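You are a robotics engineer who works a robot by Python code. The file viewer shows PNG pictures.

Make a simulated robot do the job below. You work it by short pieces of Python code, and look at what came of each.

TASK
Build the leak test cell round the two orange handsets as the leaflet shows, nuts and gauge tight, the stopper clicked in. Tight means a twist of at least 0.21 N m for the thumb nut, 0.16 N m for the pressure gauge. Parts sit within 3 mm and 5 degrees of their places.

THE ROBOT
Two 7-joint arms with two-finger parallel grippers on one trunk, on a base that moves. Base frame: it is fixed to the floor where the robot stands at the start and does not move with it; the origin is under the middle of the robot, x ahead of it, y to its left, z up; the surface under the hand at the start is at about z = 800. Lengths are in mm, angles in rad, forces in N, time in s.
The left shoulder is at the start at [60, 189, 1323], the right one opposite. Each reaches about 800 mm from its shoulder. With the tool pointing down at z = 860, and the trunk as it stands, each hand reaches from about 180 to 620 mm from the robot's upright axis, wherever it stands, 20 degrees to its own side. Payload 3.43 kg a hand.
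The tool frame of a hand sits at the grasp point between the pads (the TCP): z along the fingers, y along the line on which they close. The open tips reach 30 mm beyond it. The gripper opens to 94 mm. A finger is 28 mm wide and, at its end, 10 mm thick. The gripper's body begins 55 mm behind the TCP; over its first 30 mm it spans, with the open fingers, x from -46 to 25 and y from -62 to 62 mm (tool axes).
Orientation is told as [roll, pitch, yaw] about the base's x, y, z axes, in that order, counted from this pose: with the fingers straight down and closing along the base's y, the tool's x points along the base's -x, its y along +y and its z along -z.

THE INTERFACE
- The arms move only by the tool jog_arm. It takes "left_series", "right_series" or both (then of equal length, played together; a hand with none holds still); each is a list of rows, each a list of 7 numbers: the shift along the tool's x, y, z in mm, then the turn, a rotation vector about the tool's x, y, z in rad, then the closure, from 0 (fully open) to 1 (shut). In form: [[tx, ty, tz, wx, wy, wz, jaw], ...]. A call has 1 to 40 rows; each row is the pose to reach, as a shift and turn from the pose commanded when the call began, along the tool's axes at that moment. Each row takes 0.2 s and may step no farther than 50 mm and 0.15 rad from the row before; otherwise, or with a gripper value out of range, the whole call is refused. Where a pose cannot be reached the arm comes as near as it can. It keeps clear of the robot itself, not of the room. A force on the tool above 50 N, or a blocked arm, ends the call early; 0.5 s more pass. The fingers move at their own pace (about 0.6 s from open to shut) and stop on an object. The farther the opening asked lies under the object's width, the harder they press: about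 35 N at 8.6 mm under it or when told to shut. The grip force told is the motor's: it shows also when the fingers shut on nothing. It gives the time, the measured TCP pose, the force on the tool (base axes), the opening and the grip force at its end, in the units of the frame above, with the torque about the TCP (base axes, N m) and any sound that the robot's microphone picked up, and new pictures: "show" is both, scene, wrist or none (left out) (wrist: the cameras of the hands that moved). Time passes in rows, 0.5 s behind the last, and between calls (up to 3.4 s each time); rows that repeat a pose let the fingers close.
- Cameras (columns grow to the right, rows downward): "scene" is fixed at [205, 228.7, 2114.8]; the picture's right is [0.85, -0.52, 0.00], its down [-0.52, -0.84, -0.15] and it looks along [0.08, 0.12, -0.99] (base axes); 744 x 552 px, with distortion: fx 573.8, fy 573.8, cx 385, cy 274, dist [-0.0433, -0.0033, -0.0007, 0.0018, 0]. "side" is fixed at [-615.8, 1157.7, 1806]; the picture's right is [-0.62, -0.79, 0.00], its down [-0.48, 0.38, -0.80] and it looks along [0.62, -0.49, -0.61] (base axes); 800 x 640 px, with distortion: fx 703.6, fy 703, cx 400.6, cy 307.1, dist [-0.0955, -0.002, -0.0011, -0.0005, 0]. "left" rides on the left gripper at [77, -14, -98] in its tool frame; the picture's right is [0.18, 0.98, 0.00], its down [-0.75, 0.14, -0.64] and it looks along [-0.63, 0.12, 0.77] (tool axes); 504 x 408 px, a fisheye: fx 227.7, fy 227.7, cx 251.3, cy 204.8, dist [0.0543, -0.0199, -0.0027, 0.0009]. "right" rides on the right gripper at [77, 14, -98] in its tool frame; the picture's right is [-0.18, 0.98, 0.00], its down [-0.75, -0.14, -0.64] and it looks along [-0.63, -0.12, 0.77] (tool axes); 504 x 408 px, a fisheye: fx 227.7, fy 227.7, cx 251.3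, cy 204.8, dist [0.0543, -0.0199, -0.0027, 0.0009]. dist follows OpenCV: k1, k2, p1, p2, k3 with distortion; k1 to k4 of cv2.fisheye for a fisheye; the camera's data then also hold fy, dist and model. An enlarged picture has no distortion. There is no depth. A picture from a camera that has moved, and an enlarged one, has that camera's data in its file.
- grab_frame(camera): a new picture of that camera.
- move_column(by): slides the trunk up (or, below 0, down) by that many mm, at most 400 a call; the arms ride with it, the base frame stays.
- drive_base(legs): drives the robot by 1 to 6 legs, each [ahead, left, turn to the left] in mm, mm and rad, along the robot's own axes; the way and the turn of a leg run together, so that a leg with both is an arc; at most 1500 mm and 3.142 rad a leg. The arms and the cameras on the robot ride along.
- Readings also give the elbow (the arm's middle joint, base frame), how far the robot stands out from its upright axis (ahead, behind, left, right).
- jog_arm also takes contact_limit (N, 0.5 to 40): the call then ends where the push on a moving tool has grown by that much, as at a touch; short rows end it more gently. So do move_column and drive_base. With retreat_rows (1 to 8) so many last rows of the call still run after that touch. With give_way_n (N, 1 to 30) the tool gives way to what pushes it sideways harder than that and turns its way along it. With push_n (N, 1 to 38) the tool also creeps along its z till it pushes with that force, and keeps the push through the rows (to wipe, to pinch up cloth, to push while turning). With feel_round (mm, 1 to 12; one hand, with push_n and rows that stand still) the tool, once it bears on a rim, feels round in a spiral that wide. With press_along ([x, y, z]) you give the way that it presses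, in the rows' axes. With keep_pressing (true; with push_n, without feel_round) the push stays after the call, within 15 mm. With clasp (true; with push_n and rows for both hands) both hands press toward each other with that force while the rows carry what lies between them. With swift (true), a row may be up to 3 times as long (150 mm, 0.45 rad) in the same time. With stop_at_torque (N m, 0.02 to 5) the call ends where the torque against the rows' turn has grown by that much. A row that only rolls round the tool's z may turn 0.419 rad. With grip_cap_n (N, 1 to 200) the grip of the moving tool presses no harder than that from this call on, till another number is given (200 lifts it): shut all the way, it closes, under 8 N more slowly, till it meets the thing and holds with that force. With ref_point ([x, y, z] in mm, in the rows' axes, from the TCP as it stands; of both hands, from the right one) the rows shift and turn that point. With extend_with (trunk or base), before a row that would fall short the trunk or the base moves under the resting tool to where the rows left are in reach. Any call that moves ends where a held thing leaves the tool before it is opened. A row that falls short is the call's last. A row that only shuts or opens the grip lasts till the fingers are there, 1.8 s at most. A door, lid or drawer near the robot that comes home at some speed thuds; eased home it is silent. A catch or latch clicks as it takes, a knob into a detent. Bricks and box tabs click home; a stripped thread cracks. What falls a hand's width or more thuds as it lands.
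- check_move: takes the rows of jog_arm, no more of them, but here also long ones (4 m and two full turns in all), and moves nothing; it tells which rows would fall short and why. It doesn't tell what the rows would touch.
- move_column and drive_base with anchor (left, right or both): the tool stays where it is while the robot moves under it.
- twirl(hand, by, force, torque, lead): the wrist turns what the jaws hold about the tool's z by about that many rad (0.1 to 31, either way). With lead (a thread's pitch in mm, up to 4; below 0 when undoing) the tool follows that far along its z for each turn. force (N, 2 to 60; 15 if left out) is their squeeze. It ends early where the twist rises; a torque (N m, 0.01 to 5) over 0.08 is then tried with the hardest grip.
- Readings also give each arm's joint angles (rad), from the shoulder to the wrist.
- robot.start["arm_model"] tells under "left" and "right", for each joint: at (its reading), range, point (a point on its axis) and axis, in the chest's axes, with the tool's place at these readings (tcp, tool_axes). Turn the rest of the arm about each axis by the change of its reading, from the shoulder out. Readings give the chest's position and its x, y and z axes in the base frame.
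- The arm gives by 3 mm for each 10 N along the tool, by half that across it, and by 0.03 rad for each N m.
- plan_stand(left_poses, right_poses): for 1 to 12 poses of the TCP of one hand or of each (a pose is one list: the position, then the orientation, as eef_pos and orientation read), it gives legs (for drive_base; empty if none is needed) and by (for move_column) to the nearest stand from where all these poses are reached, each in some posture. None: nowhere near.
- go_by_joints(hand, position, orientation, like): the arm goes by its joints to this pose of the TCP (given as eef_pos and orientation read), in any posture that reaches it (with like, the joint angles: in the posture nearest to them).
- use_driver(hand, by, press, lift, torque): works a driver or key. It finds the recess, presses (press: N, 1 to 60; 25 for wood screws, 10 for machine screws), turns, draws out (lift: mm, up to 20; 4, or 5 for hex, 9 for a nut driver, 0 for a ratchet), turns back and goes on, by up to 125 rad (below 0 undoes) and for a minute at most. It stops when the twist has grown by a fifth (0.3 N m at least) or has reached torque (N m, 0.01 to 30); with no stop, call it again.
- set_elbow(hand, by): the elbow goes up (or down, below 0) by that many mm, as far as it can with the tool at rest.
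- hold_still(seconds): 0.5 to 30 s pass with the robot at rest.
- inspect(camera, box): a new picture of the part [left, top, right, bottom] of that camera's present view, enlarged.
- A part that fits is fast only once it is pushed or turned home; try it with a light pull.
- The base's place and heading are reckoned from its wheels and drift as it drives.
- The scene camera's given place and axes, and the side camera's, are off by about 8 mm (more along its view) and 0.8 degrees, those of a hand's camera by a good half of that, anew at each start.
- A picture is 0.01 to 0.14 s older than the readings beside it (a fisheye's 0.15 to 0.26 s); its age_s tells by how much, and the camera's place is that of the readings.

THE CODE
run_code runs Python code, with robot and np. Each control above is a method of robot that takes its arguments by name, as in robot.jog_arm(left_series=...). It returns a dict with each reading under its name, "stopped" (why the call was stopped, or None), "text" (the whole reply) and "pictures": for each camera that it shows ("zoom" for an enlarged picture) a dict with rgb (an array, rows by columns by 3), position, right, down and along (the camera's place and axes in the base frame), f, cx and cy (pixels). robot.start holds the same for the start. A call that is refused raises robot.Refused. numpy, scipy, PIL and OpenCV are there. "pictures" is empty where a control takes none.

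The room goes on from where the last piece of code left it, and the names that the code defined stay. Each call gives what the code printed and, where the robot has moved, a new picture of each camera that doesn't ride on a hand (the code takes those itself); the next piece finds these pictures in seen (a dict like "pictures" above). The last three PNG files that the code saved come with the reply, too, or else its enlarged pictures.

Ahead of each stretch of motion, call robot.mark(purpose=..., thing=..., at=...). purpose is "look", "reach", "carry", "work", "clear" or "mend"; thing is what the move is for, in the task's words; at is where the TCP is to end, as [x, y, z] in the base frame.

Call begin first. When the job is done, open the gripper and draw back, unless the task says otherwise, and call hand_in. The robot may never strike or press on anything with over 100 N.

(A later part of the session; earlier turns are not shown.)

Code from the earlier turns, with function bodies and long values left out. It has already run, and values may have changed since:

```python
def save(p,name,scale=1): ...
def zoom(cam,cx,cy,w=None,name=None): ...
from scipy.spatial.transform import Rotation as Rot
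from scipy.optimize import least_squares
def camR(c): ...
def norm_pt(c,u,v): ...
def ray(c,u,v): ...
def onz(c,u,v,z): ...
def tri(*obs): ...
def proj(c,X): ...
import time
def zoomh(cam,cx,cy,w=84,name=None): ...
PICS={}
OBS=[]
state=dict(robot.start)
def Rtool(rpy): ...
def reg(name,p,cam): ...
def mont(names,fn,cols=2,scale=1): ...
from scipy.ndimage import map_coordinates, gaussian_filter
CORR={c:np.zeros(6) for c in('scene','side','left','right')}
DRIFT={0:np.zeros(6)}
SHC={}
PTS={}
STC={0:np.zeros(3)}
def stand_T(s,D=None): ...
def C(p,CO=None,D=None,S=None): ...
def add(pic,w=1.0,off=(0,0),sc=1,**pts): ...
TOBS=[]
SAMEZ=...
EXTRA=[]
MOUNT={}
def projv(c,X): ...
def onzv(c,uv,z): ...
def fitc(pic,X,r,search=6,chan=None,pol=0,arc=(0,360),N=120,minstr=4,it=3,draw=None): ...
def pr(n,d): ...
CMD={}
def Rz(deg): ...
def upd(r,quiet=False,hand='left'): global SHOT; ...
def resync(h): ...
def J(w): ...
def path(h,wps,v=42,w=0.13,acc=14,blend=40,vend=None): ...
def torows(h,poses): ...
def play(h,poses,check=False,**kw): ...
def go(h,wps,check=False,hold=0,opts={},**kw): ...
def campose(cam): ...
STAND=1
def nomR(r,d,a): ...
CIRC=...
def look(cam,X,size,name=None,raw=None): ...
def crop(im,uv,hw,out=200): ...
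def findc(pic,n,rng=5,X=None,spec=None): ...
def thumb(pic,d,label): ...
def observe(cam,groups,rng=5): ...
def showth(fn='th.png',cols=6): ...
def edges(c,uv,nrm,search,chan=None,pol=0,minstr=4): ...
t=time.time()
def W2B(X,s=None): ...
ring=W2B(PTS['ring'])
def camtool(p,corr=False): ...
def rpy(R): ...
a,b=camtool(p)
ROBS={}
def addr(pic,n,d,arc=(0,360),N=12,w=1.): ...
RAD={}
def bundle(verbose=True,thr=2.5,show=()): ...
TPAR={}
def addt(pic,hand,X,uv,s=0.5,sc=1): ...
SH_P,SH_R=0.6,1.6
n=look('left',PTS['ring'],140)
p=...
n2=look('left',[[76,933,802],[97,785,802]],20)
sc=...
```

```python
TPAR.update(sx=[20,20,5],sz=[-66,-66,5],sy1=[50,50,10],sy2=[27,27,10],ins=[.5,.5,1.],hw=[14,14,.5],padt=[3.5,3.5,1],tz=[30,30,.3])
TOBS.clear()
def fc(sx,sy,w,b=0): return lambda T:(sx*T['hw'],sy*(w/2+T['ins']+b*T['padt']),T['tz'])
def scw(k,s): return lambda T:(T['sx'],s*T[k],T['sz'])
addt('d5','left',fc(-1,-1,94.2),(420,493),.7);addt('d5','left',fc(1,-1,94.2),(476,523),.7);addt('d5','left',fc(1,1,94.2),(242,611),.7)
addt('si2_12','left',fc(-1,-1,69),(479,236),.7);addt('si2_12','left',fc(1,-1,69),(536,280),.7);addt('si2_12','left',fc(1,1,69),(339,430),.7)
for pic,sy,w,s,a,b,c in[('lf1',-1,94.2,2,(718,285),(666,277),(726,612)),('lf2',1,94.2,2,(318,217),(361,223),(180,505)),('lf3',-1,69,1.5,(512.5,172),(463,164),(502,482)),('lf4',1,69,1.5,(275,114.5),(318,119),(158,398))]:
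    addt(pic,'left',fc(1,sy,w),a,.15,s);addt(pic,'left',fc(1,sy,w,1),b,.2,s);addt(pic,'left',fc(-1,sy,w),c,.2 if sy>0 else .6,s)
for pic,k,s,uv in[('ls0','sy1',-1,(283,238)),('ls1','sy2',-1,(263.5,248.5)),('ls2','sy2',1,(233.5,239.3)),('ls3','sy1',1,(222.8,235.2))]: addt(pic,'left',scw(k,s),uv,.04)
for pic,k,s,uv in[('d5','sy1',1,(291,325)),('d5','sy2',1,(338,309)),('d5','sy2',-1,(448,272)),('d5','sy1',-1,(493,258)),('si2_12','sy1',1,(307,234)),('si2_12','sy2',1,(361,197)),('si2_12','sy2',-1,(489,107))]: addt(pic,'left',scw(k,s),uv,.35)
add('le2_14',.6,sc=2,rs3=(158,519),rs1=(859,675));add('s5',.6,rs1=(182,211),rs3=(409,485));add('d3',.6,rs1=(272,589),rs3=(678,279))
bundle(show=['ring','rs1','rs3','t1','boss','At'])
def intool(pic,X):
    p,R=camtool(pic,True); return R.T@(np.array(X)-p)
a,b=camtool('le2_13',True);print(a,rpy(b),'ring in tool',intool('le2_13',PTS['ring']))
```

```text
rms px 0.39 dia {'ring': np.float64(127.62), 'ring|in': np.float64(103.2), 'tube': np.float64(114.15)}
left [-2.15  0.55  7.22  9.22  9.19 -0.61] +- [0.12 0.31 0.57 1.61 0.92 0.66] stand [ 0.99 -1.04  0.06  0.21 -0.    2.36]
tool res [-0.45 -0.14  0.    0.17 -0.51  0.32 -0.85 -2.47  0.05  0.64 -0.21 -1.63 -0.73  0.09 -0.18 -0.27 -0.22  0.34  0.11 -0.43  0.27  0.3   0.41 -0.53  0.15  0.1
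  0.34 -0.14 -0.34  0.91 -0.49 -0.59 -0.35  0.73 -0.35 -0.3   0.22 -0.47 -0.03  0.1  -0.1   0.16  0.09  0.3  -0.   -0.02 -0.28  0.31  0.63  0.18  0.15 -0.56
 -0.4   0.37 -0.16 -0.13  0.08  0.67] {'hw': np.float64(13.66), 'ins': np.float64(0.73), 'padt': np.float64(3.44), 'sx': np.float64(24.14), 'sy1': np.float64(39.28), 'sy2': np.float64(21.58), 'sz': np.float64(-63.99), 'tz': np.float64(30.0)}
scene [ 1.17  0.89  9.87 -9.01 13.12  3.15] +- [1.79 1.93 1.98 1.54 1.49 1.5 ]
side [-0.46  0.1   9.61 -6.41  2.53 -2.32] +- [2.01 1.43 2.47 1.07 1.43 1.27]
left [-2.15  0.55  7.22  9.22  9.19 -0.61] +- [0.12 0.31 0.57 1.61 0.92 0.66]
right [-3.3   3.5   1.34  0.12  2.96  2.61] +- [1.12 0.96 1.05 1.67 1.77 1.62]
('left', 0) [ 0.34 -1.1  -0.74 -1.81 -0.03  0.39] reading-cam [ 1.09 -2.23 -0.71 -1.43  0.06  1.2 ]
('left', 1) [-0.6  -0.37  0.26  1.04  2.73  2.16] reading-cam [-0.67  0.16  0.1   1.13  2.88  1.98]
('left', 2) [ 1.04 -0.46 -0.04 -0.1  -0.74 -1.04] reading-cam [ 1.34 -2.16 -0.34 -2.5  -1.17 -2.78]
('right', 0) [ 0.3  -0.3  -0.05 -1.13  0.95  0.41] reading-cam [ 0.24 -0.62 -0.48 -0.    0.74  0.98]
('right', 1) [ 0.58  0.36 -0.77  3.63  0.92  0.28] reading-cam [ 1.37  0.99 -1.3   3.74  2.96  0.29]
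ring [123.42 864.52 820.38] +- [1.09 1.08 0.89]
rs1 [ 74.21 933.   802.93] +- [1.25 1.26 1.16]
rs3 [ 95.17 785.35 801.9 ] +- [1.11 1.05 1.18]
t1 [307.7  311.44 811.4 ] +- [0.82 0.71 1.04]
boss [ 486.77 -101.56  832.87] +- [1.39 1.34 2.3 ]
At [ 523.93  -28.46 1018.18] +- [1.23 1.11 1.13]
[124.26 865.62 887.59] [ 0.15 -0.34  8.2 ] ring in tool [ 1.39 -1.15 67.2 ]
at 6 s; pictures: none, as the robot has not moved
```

```python
OFF={h:(np.zeros(3),np.eye(3)) for h in('left','right')}
def resync(h):
    R,t=stand_T(STAND)
    CMD[h]=[R@np.array(state[h+'_eef_pos'],float)+t,R@Rtool(state[h+'_orientation']),CMD[h][2] if h in CMD else 0.]; OFF[h]=(np.zeros(3),np.eye(3))
def setoff(h,p,R): OFF[h]=(p-CMD[h][0],R@CMD[h][1].T); print('true',p,rpy(R),'off',OFF[h][0],Rot.from_matrix(OFF[h][1]).as_rotvec()*1e3)
def goW(h,wps,**kw):
    dp,dR=OFF[h]; o=[]
    for wp in wps:
        wp=list(wp)+[None]*(3-len(wp)); o.append((None if wp[0] is None else np.array(wp[0],float)-dp,None if wp[1] is None else dR.T@wp[1],wp[2]))
    return go(h,o,**kw)
def jaw(h,ws,**kw): return play(h,[(CMD[h][0],CMD[h][1],J(w)) for w in ws],**kw)
setoff('left',*camtool('le2_13',True))
tgt=PTS['ring']+[0,0,22.5]
r=goW('left',[(tgt,Rz(8.1))],v=20,acc=8)
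r=jaw('left',[75,79,83.5,83.5,83.5]);print(r['text'][-300:])
p=campose('left'); save(p,'a.png',2)
n=look('side',[PTS['ring']],150);save(PICS[n],'b.png')
```

```text
true [124.26 865.62 887.59] [ 0.15 -0.34  8.2 ] off [-1.85 -2.11  2.59] [ 3.46 -5.51  3.47]
t=7.9 stopped: None | pos [124.3, 862.9, 842.6] rpy(deg) [-0.06  0.17  7.96] F [0.0, 0.7, 0.4] T [0.02, -0.01, 0.03] w 69.0 gf 0.0 q [1.435, 1.482, 0.281, 0.899, -0.007, 0.48, -1.283] chest [-0.6, 218.2, 1322.8]
    {"left joints allow a turn about the tool's z of": [1.571, -4.189]}
   read-cmd [-0.97 -3.73  2.31] mrad [ 2.05 -2.68  1.1 ]
t=9.3 stopped: None | pos [124.6, 862.9, 842.5] rpy(deg) [-0.06  0.29  7.96] F [0.1, -1.4, 0.6] T [0.05, -0.01, 0.01] w 81.1 gf 0.1 q [1.433, 1.484, 0.279, 0.897, -0.009, 0.482, -1.281] chest [-0.5, 218.1, 1322.8]
    {'left_mean force': [0.09, -0.31, 0.25], 'right_mean force': [0.04, -0.07, 0.04], "left joints allow a turn about the tool's z of": [1.571, -4.189]}
   read-cmd [-0.67 -3.73  2.21] mrad [ 1.78 -0.7   1.1 ]
ow a turn about the tool's z of: [1.571, -4.189]
trunk travel left (down, up): [-895.0, 95.0]
robot x, y, heading: [-0.4, 216.5, -0.009]
stands out: [341.0, 230.0, 706.0, 279.0]
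chest position: [-0.5, 218.1, 1322.8]
chest axes: [[1.0, -0.0045, -0.0003], [0.0045, 1.0, -0.0019], [0.0003, 0.0019, 1.0]]
at 9 s; pictures: scene, side, a.png, b.png
```

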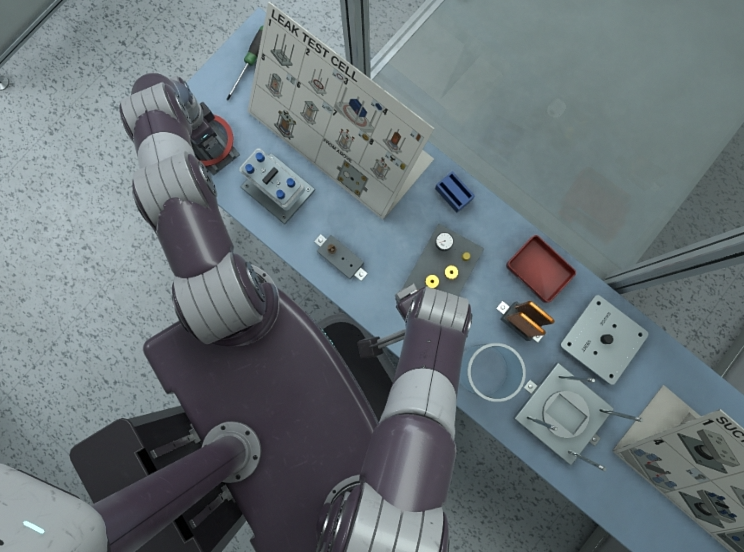

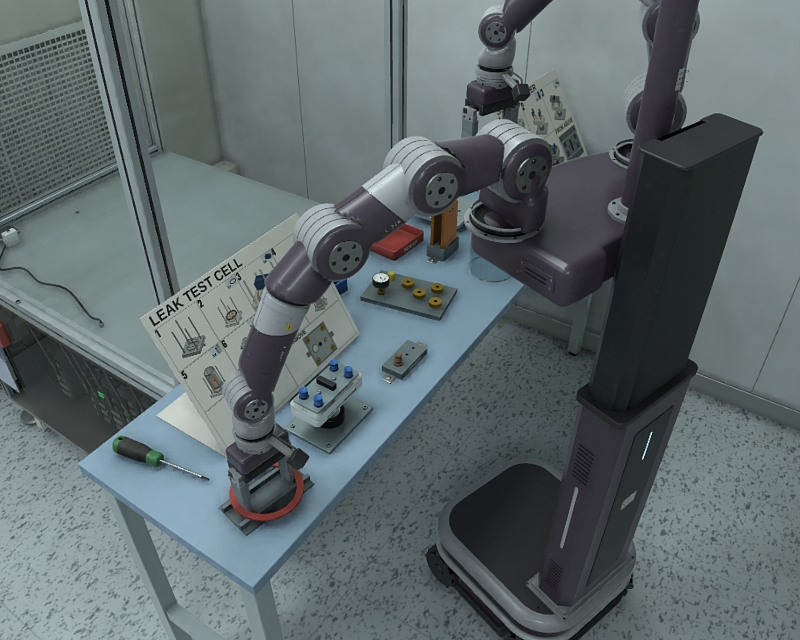

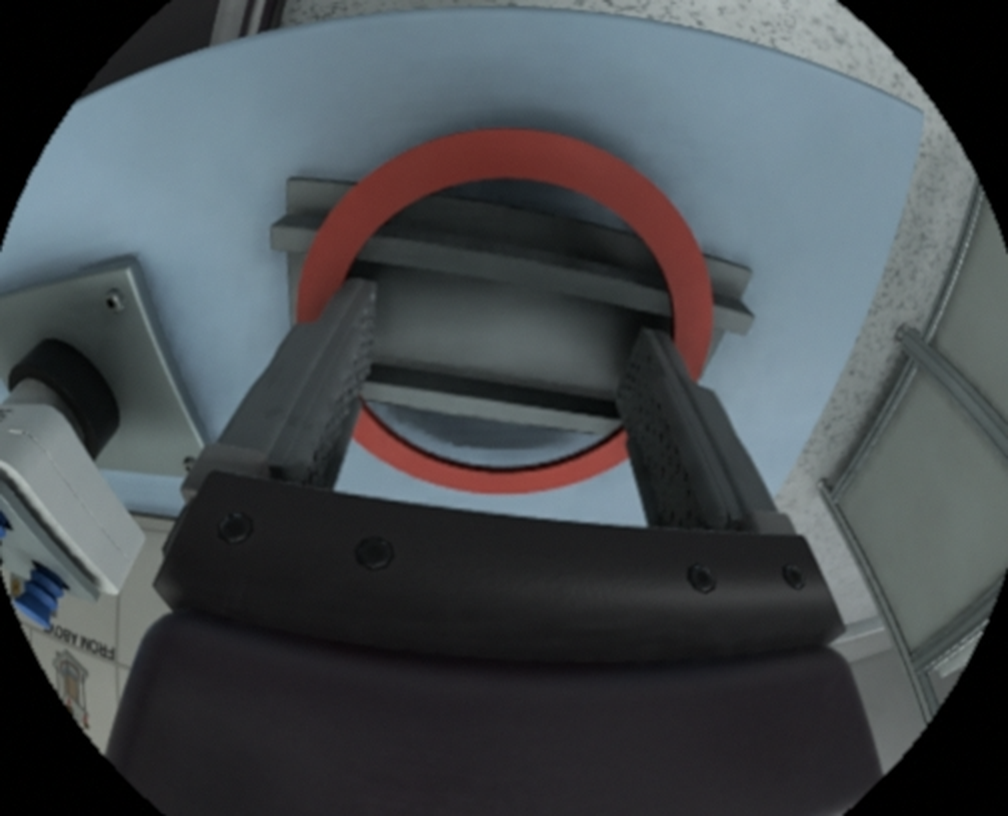

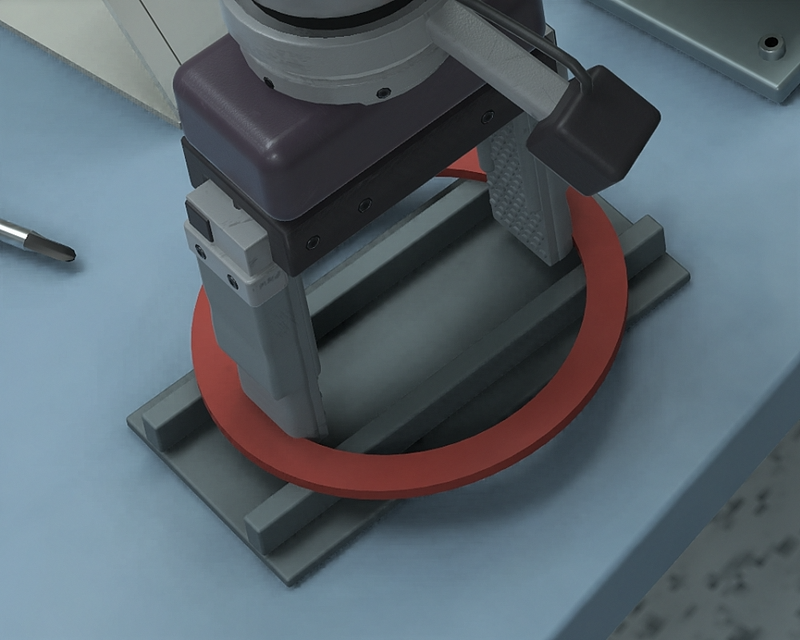

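```python
r=jaw('left',[87.5,87.5])
def TC(p):
    """the hand picture as a camera in its own tool frame"""
    if isinstance(p,str): p=PICS[p]
    m,Rm=MOUNT[p['cam']];k=CORR[p['cam']]; m=m+Rm@k[:3]; Rm=Rm@Rot.from_rotvec(k[3:]*1e-3).as_matrix()
    q=dict(p);q.update(position=m,right=Rm[:,0],down=Rm[:,1],along=Rm[:,2]);return q
n=look('left',PTS['ring'],135)
def ringtool(n):
    c=TC(n);d=fitc(c,[0,0,22.5],63.8,8,chan=(1,-1,0),pol=-1); z=c['position'][2]+(22.5-c['position'][2])*RAD['ring']/d['r']
    d=fitc(c,onz(c,*d['uv'],z),63.8,4,chan=(1,-1,0),pol=-1);pr('ring in tool',d);pr('inner',fitc(c,d['X'],51.6,4,chan=(1,-1,0),pol=1));return d['X']
rt0=ringtool(n); save(PICS[n],'a.png',2)
```

```text
t=14.7 stopped: None | pos [124.2, 863.1, 842.4] rpy(deg) [-0.06  0.29  7.96] F [0.6, 0.1, 0.9] T [0.04, 0.01, 0.02] w 82.0 gf 0.1 q [1.433, 1.485, 0.279, 0.897, -0.009, 0.482, -1.281] chest [-0.6, 218.2, 1322.8]
    {'left_mean force': [0.19, -0.08, 0.54], 'right_mean force': [0.01, 0.03, 0.06], "left joints allow a turn about the tool's z of": [1.571, -4.189]}
   read-cmd [-1.07 -3.53  2.11] mrad [ 1.78 -0.7   1.1 ]
ring in tool [ 0.22 -0.18 22.  ] D=127.62 n=95 mad=0.05
inner [ 0.27 -0.2  22.  ] D=103.35 n=89 mad=0.04
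at 15 s; pictures: scene, side, a.png
```

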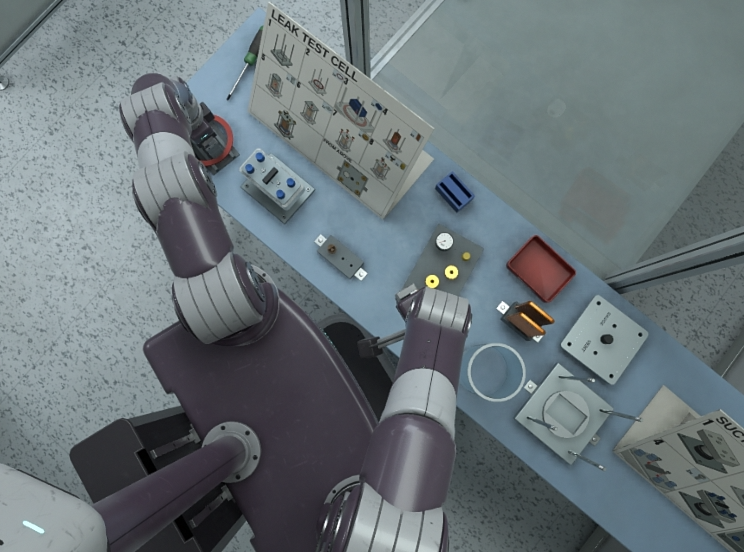

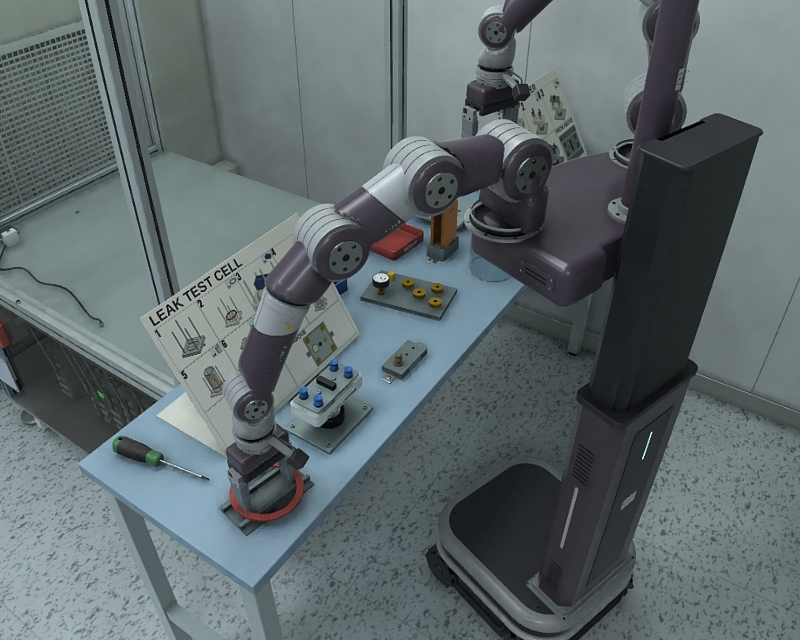

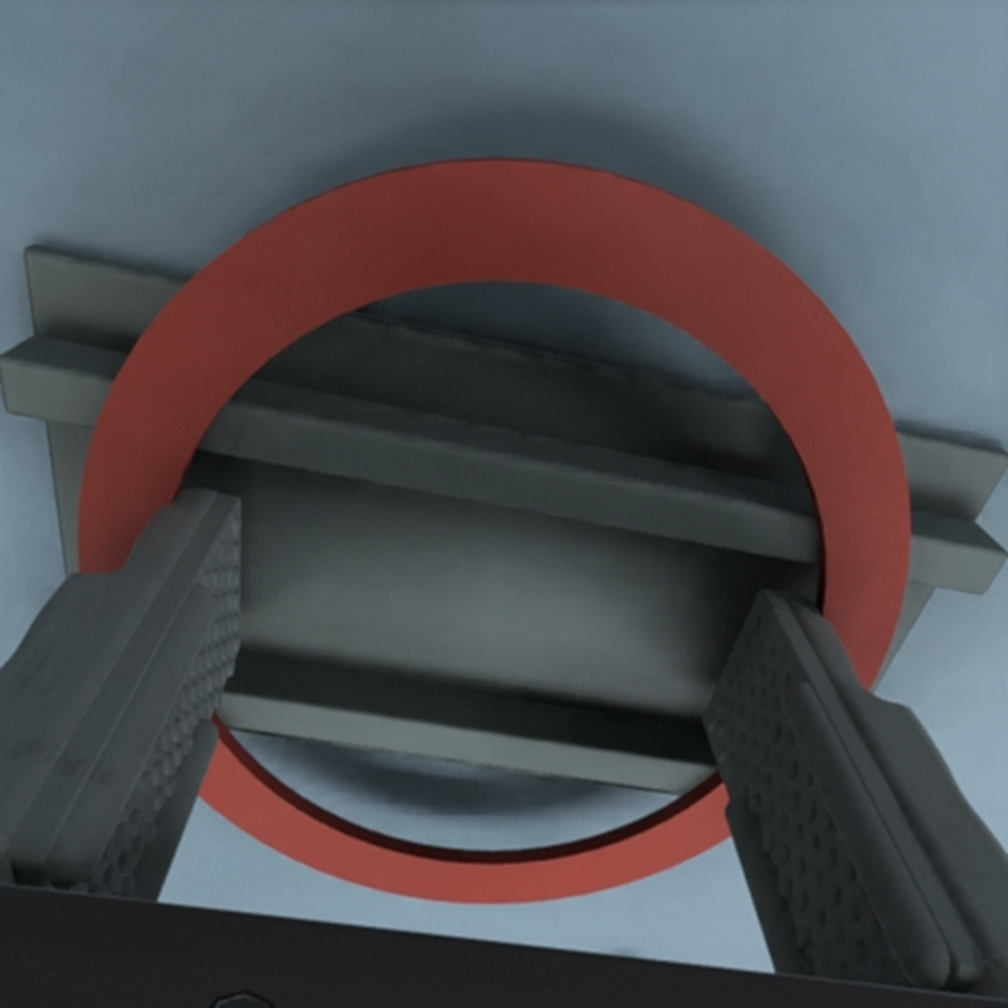

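```python
def play2(pl,pr_,check=False,**kw):
    n=max(len(pl),len(pr_)); pl=pl+[pl[-1]]*(n-len(pl)); pr_=pr_+[pr_[-1]]*(n-len(pr_))
    a=dict(left_series=torows('left',pl),right_series=torows('right',pr_))
    if check: print(n,robot.check_move(**a)['text']); return
    r=robot.jog_arm(**a,**kw); upd(r)
    print('right',r['right_eef_pos'],np.degrees(r['right_orientation']),r['right_joint angles'])
    for h,p in(('left',pl),('right',pr_)):
        CMD[h]=list(p[-1])
        if r['stopped']: resync(h)
    return r
def Rtilt(yaw,tilt): return Rot.from_euler('z',yaw,degrees=True).as_matrix()@Rot.from_euler('y',-tilt,degrees=True).as_matrix()@np.diag([-1.,1,-1])
print(Rtilt(59,45)[:,2])
c0=CMD['left'][0]
pl=path('left',[(c0+[0,0,170],None),([300,690,1075],Rz(12)),([395,430,1075],Rz(15)),([373,197,1075],Rz(18.2))],blend=120,acc=11)
pr_=path('right',[([350,30,1170],Rtilt(30,18)),([209,-78,1035],Rtilt(59,45))],blend=150)
print(len(pl),len(pr_))
play2(pl,pr_,True)
```

```text
[ 0.36  0.61 -0.71]
26 14
26 every row is in reach
at 15 s; pictures: scene, side
```

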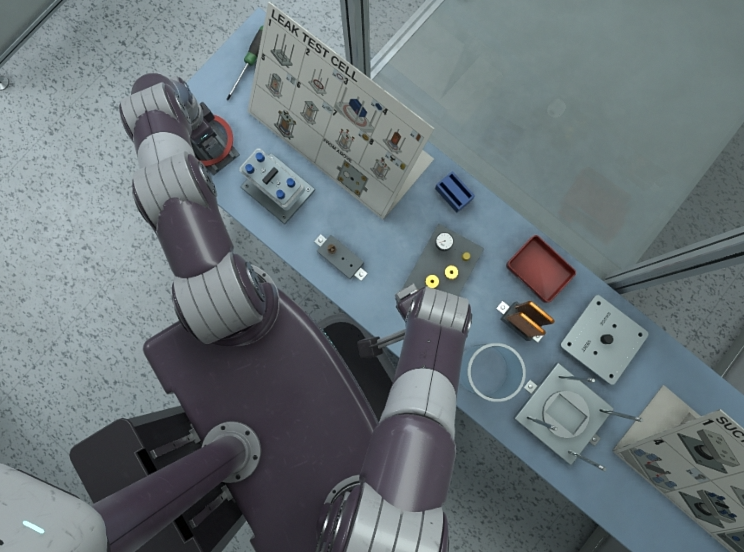

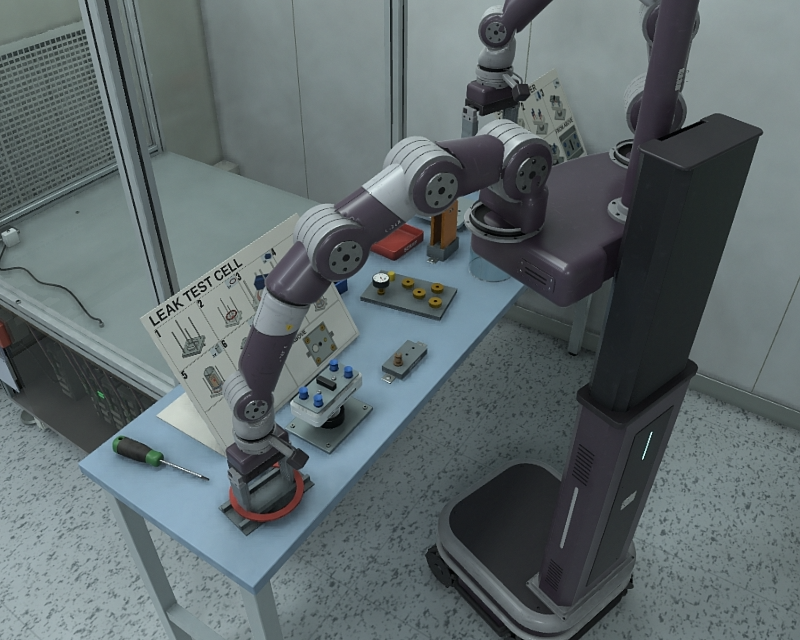

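```python
reg('d8',zoom('side',443,228,w=90),'side');reg('d9',zoom('side',395,284,w=60),'side');reg('s7',zoom('scene',528,320,w=75),'scene');reg('s8',zoom('scene',585,415,w=160),'scene');reg('s9',zoom('scene',606,339,w=60),'scene')
pr_=path('right',[([350,30,1170],Rtilt(30,18)),([209,-78,1035],Rtilt(59,45))],blend=150,v=30,w=.095,acc=10)
robot.mark(purpose='carry',thing='red sealing ring',at=[487,-102,863])
r=play2(pl,pr_)
pL=campose('left');pR=campose('right');mont([pL['rgb'],pR['rgb']],'a.png',2,1.5)
n=look('left',CMD['left'][0]-[0,0,22],140);ringtool(n)
mont(['d8','s7'],'b.png');mont(['d9','s8'],'c.png')
```

```text
t=21.1 stopped: None | pos [372.7, 193.4, 1075.1] rpy(deg) [ 0.23  0.17 18.05] F [-0.5, -0.7, -0.5] T [0.0, 0.01, -0.02] w 82.0 gf 0.0 q [-0.586, 0.599, 0.34, 1.798, -0.003, 0.407, 0.908] chest [0.1, 214.8, 1319.4]
    {"left joints allow a turn about the tool's z of": [3.84, -2.094], "right joints allow a turn about the tool's z of": [6.283, 0.0]}
right [207.2, -80.2, 1035.9] [  0.11 -45.32  58.67] [1.257, 0.072, 1.492, 1.442, 0.764, 0.883, -3.009]
ring in tool [-0.19 -0.14 22.08] D=127.62 n=90 mad=0.06
inner [-0.09 -0.17 22.08] D=103.54 n=82 mad=0.05
at 21 s; pictures: scene, side, a.png, b.png, c.png
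```

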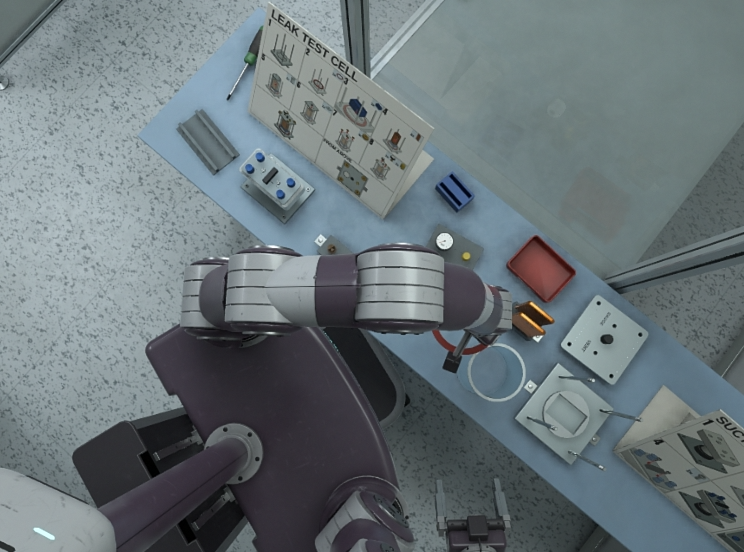

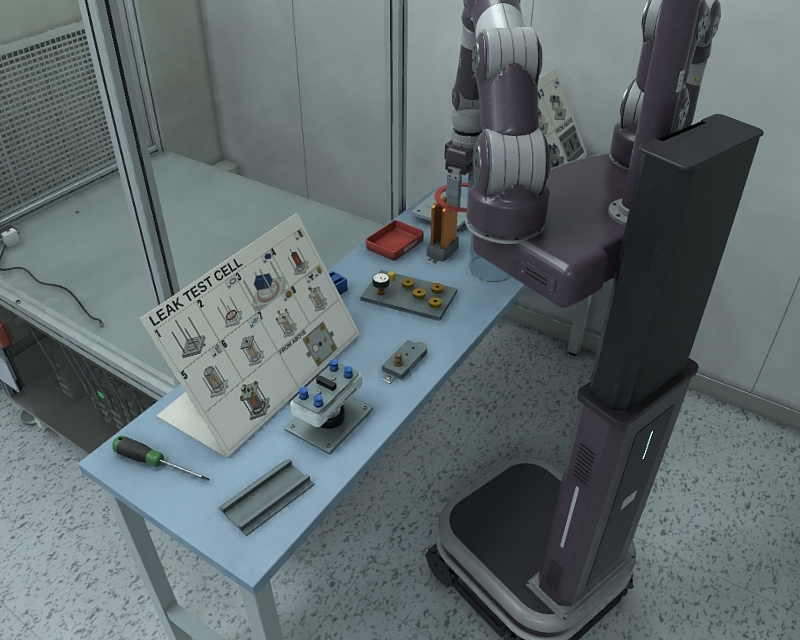

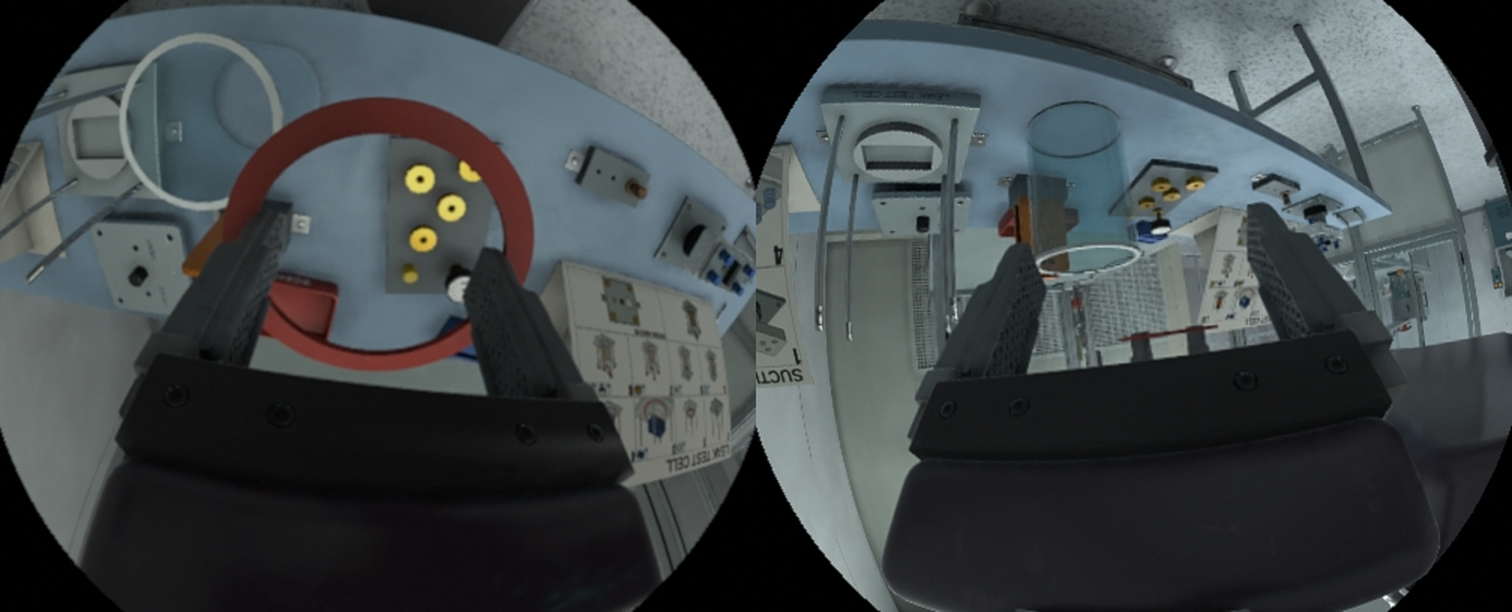

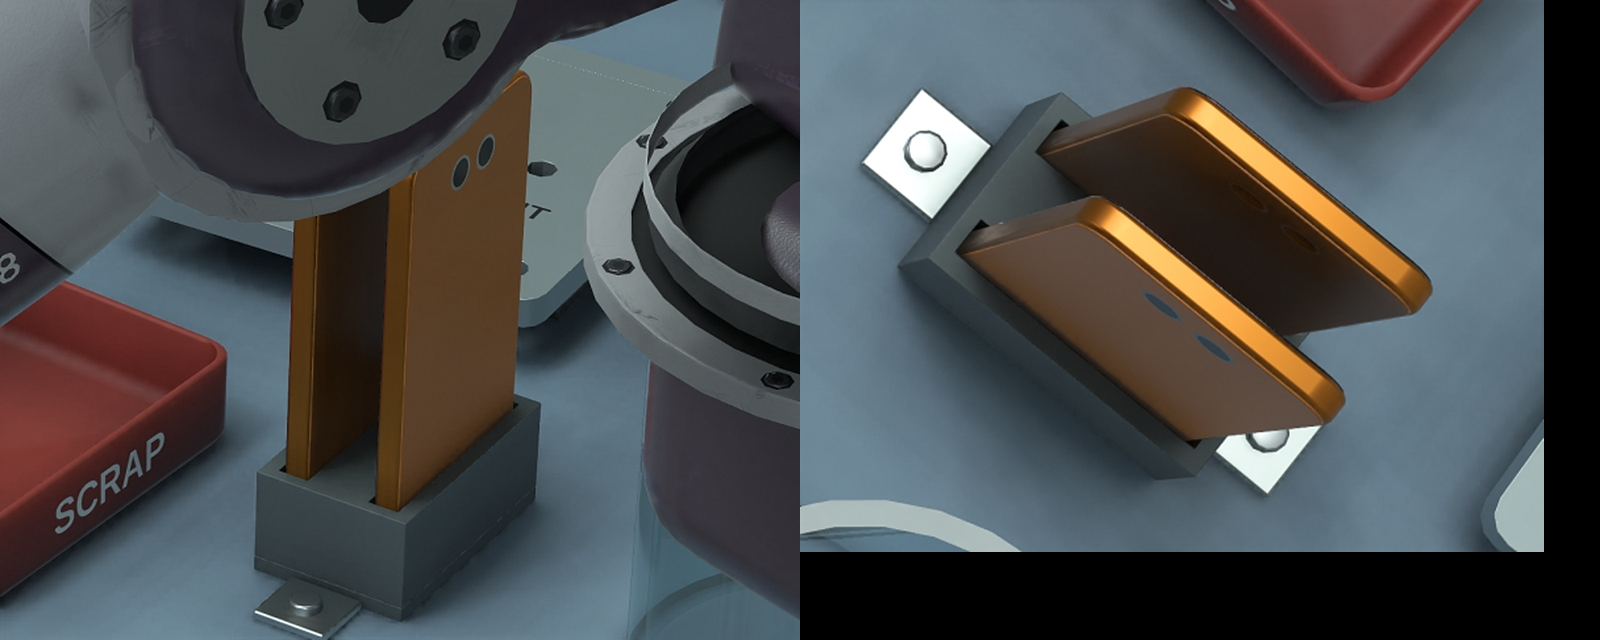

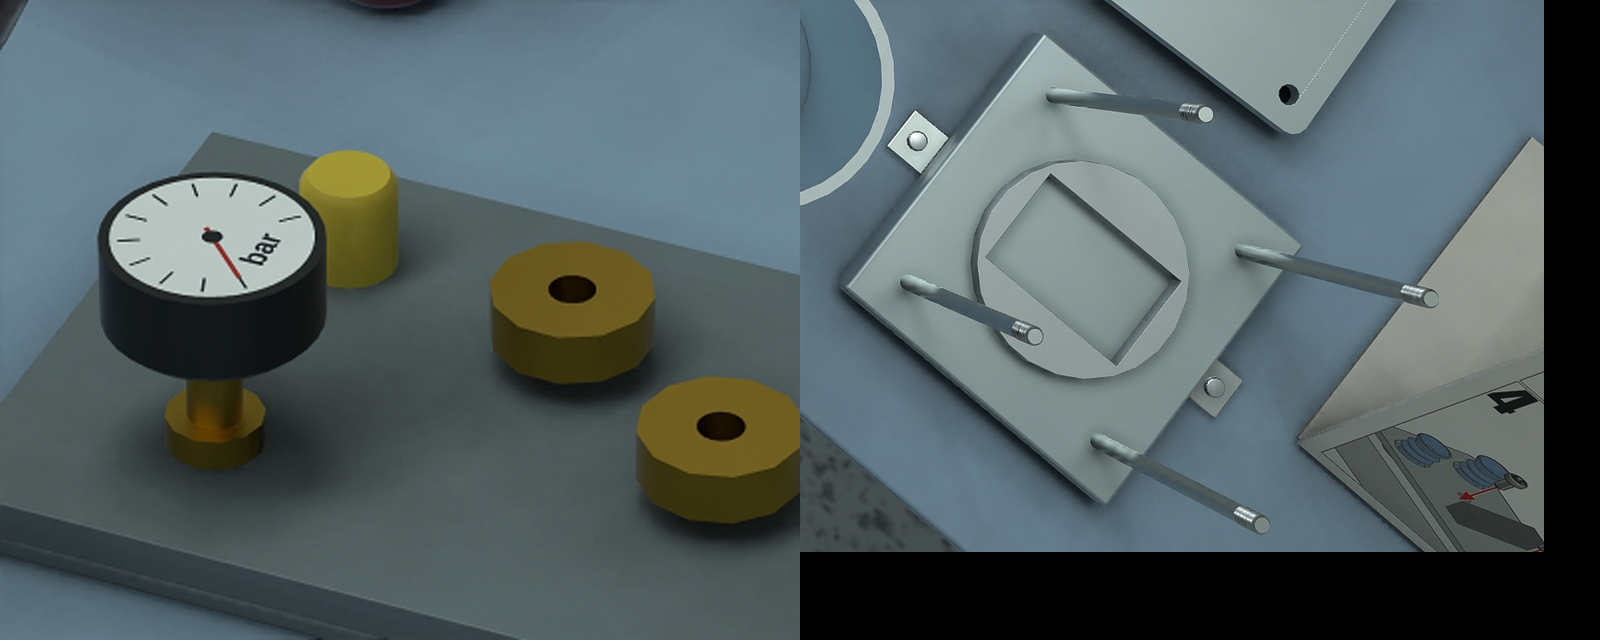

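```python
print('floor bar',onz(C(pR),229/1.5,8/1.5,0),onz(C(pR),411/1.5,62/1.5,0),'leg',onz(C(pR),543/1.5,28/1.5,0),'right leg',onz(C('SD0'),574,352,0))
def observe(cam,groups,rng=5,w=2.):
    out=[]
    for g in groups:
        pic=look(cam,[PTS[n] for n in g],2*max(CIRC[n][0] for n in g)+2*rng+6); out.append(pic)
        for n in g:
            try:
                d=findc(pic,n,rng); ok=abs(d['r']-CIRC[n][0])<.25+.01*d['r'] and d['n']>75
                print(pic,n,(d['X']-PTS[n])[:2],'D %.2f n %d mad %.2f'%(2*d['r'],d['n'],d['mad']),'' if ok else 'SKIP')
                if ok:
                    if d['r']>25: addr(pic,n,d)
                    else: add(pic,w,**{n:d['uv']})
                thumb(pic,d,pic+' '+n)
            except Exception as e: print(pic,n,'fail',e)
    return out
CIRC['tube']=(57.1,-1,None)
observe('left',[['n1','n2','n3'],['sp1','sp2'],['tube'],['lh1','lh2','lh3','lh4','lg','lv']],4)
observe('right',[['n1','n2','n3','n4','g'],['lh1','lh2','lh3','lh4','lv']],6)
showth()
a=look('right',[PTS['boss']],110);b=look('right',[PTS['Bt'],PTS['Dt']],20);c=look('right',[PTS['At'],PTS['Ct']],20);d=look('left',[PTS['boss']],110);print(a,b,c,d)
mont([a,b,c,d],'a.png')
```

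```text
floor bar [798.12 134.3    0.  ] [571.98 820.85   0.  ] leg [ 41.03 962.43   0.  ] right leg [ 573.54 -649.78    0.  ]
le6_18 n1 [-0.25 -1.09] D 8.38 n 120 mad 0.01 
le6_18 n2 [-0.18 -1.03] D 8.41 n 120 mad 0.01 
le6_18 n3 [-0.23 -0.97] D 8.43 n 120 mad 0.01 
le6_19 sp1 [-0.17 -0.58] D 6.13 n 120 mad 0.04 
le6_19 sp2 [-0.17 -0.55] D 6.08 n 120 mad 0.04 
le6_20 tube [-0.49 -1.14] D 114.00 n 95 mad 0.06 
numpy/_core/fromnumeric.py:3860: RuntimeWarning: Mean of empty slice.
  return _methods._mean(a, axis=axis, dtype=dtype,
numpy/_core/_methods.py:144: RuntimeWarning: invalid value encountered in scalar divide
  ret = ret.dtype.type(ret / rcount)
le6_21 lh1 [ 2.12 -2.05] D 9.90 n 0 mad nan SKIP
le6_21 lh2 [-1.03 -1.04] D 9.60 n 120 mad 0.08 
le6_21 lh3 [-0.96 -0.85] D 9.71 n 120 mad 0.04 
le6_21 lh4 [-0.77 -0.98] D 9.74 n 120 mad 0.05 
le6_21 lg [-0.86 -1.08] D 9.06 n 120 mad 0.07 
le6_21 lv [-0.87 -0.92] D 9.16 n 120 mad 0.07 
ri6_22 n1 [0.86 1.7 ] D 8.38 n 120 mad 0.04 
ri6_22 n2 [0.22 1.65] D 8.35 n 120 mad 0.02 
ri6_22 n3 [0.   1.01] D 8.39 n 120 mad 0.02 
ri6_22 n4 [-0.41  1.45] D 8.36 n 120 mad 0.03 
ri6_22 g [1.99 3.69] D 36.89 n 120 mad 0.21 SKIP
ri6_23 lh1 [ 2.49 -1.09] D 9.12 n 120 mad 0.11 SKIP
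ri6_23 lh2 [ 2.73 -2.37] D 9.36 n 120 mad 0.11 
ri6_23 lh3 [ 1.25 -2.75] D 9.64 n 120 mad 0.09 
ri6_23 lh4 [ 1.   -1.69] D 9.53 n 120 mad 0.06 
ri6_23 lv [ 1.37 -2.19] D 8.97 n 120 mad 0.09 
ri6_24 ri6_25 ri6_26 le6_27
at 21 s; pictures: th.png, a.png
```

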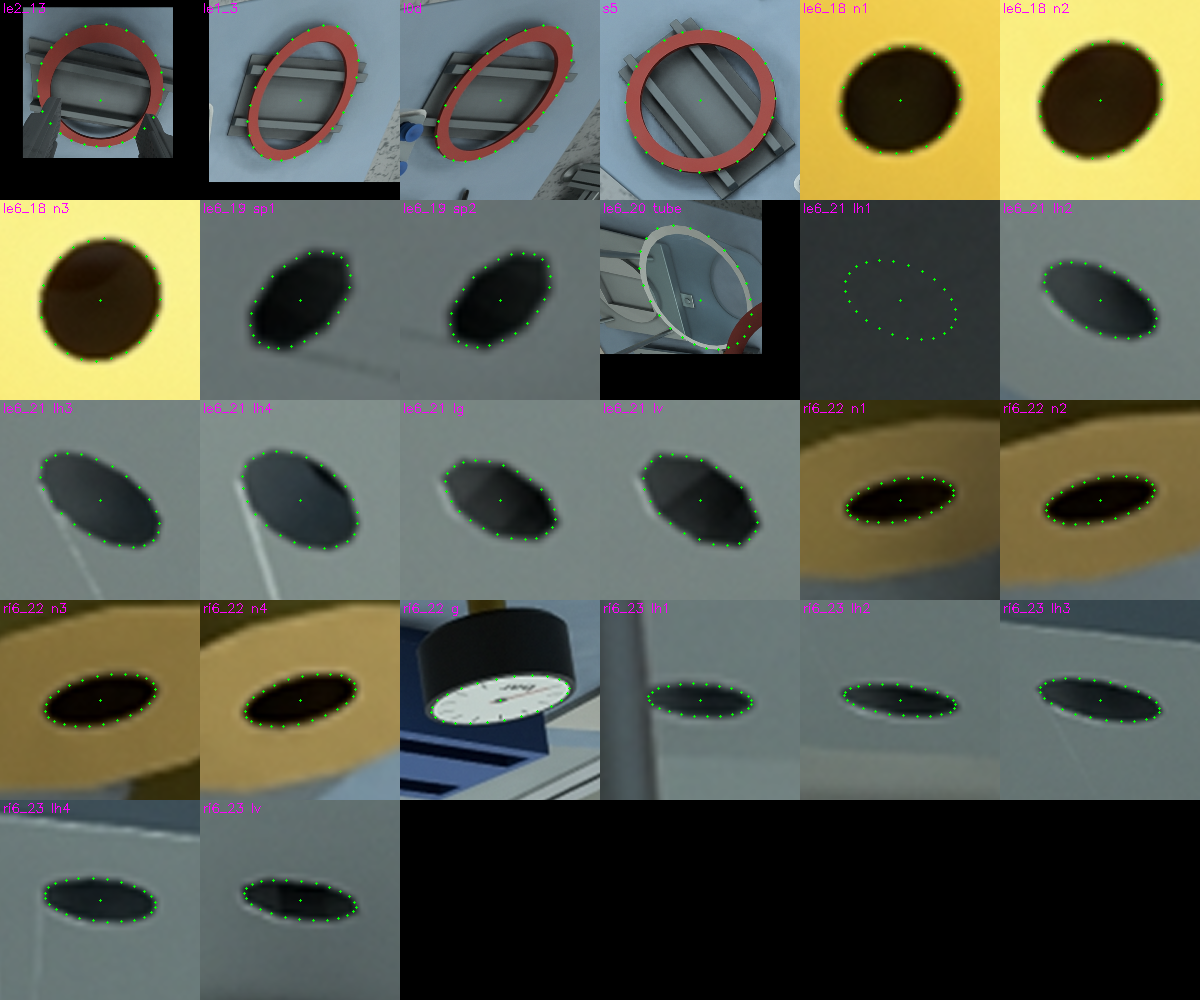

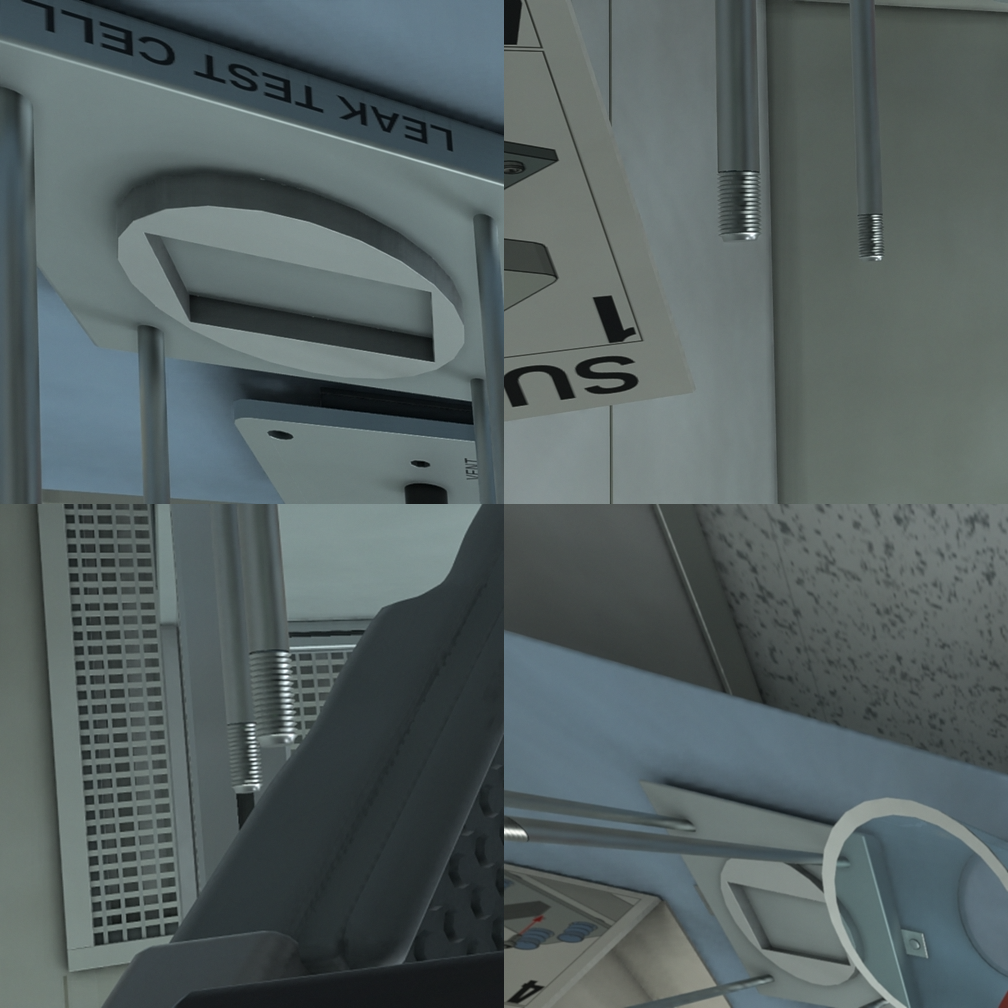

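```python
add('ri6_24',p3=(143.5,232),p4=(432.5,292.5),p1=(435,362),p2=(190,321.5));add('ri6_25',Dt=(235,238),Bt=(367,260));add('ri6_26',Ct=(277,239),At=(247,286.5))
add('s8',At=(404.5,114.5),Bt=(630.5,298),Ct=(235,335.5),Dt=(461.5,525),p1=(251,173),p2=(381.5,281),p3=(316,364.5),p4=(186,256))
OBS[:]=[o for o in OBS if o[1]!='boss']
bundle(False,show=['At','Bt','Ct','Dt','p1','p2','p3','p4'])
cen=np.mean([PTS[n] for n in('At','Bt','Ct','Dt')],0); a,b=camtool('le6_18',True); print(cen,a,rpy(b)); dv=(cen-a)[:2]; print(dv)
old={h:(CMD[h][0].copy(),CMD[h][1].copy()) for h in CMD}
r=robot.drive_base(legs=[[float(dv[0]),float(dv[1]),0]]); upd(r); STAND=2; STC[2]=np.array([115,-80,0.]); DRIFT[2]=DRIFT[1].copy()
for h in CMD: CMD[h][0]=CMD[h][0]+np.r_[dv,0]
print(r['robot x, y, heading'],r['right_eef_pos'],CMD['left'][0])
pL=campose('left');pR=campose('right');mont([pL['rgb'],pR['rgb']],'a.png',2,1.5)
```

```text
rms px 0.42 dia {'ring': np.float64(127.95), 'ring|in': np.float64(103.46), 'tube': np.float64(114.37)}
left [-2.13  0.65  6.95  9.88  8.86 -0.31] +- [0.1  0.28 0.53 1.32 0.78 0.58] stand [ 1.14  0.3  -0.07  0.21 -0.04  2.94]
At [ 523.52  -29.79 1018.15] +- [0.8  0.74 0.7 ]
Bt [ 560.18 -139.84 1018.14] +- [0.9  0.84 0.7 ]
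Ct [ 413.8   -66.04 1018.14] +- [0.76 0.71 0.69]
Dt [ 449.94 -176.44 1018.11] +- [0.89 0.82 0.7 ]
p1 [498.45 -57.38 831.74] +- [0.89 0.8  0.76]
p2 [ 523.21 -132.48  831.73] +- [0.96 0.85 0.76]
p3 [ 474.5  -148.46  831.72] +- [0.94 0.84 0.76]
p4 [450.01 -73.07 831.74] +- [0.9  0.8  0.76]
[ 486.86 -103.03 1018.14] [ 374.06  194.37 1075.26] [ 0.25  0.06 18.26]
[ 112.8 -297.4]
t=23.8 stopped: None | pos [484.8, -97.1, 1075.7] rpy(deg) [ 0.34  0.17 18.05] F [-0.3, -0.2, -0.7] T [0.01, -0.06, -0.03] w 82.0 gf 0.0 q [-0.586, 0.6, 0.34, 1.796, -0.003, 0.408, 0.909] chest [110.5, -76.0, 1318.5]
[110.5, -71.7, -0.009] [317.7, -370.6, 1035.1] [ 485.8 -100.4 1075. ]
at 24 s; pictures: scene, side, a.png
```

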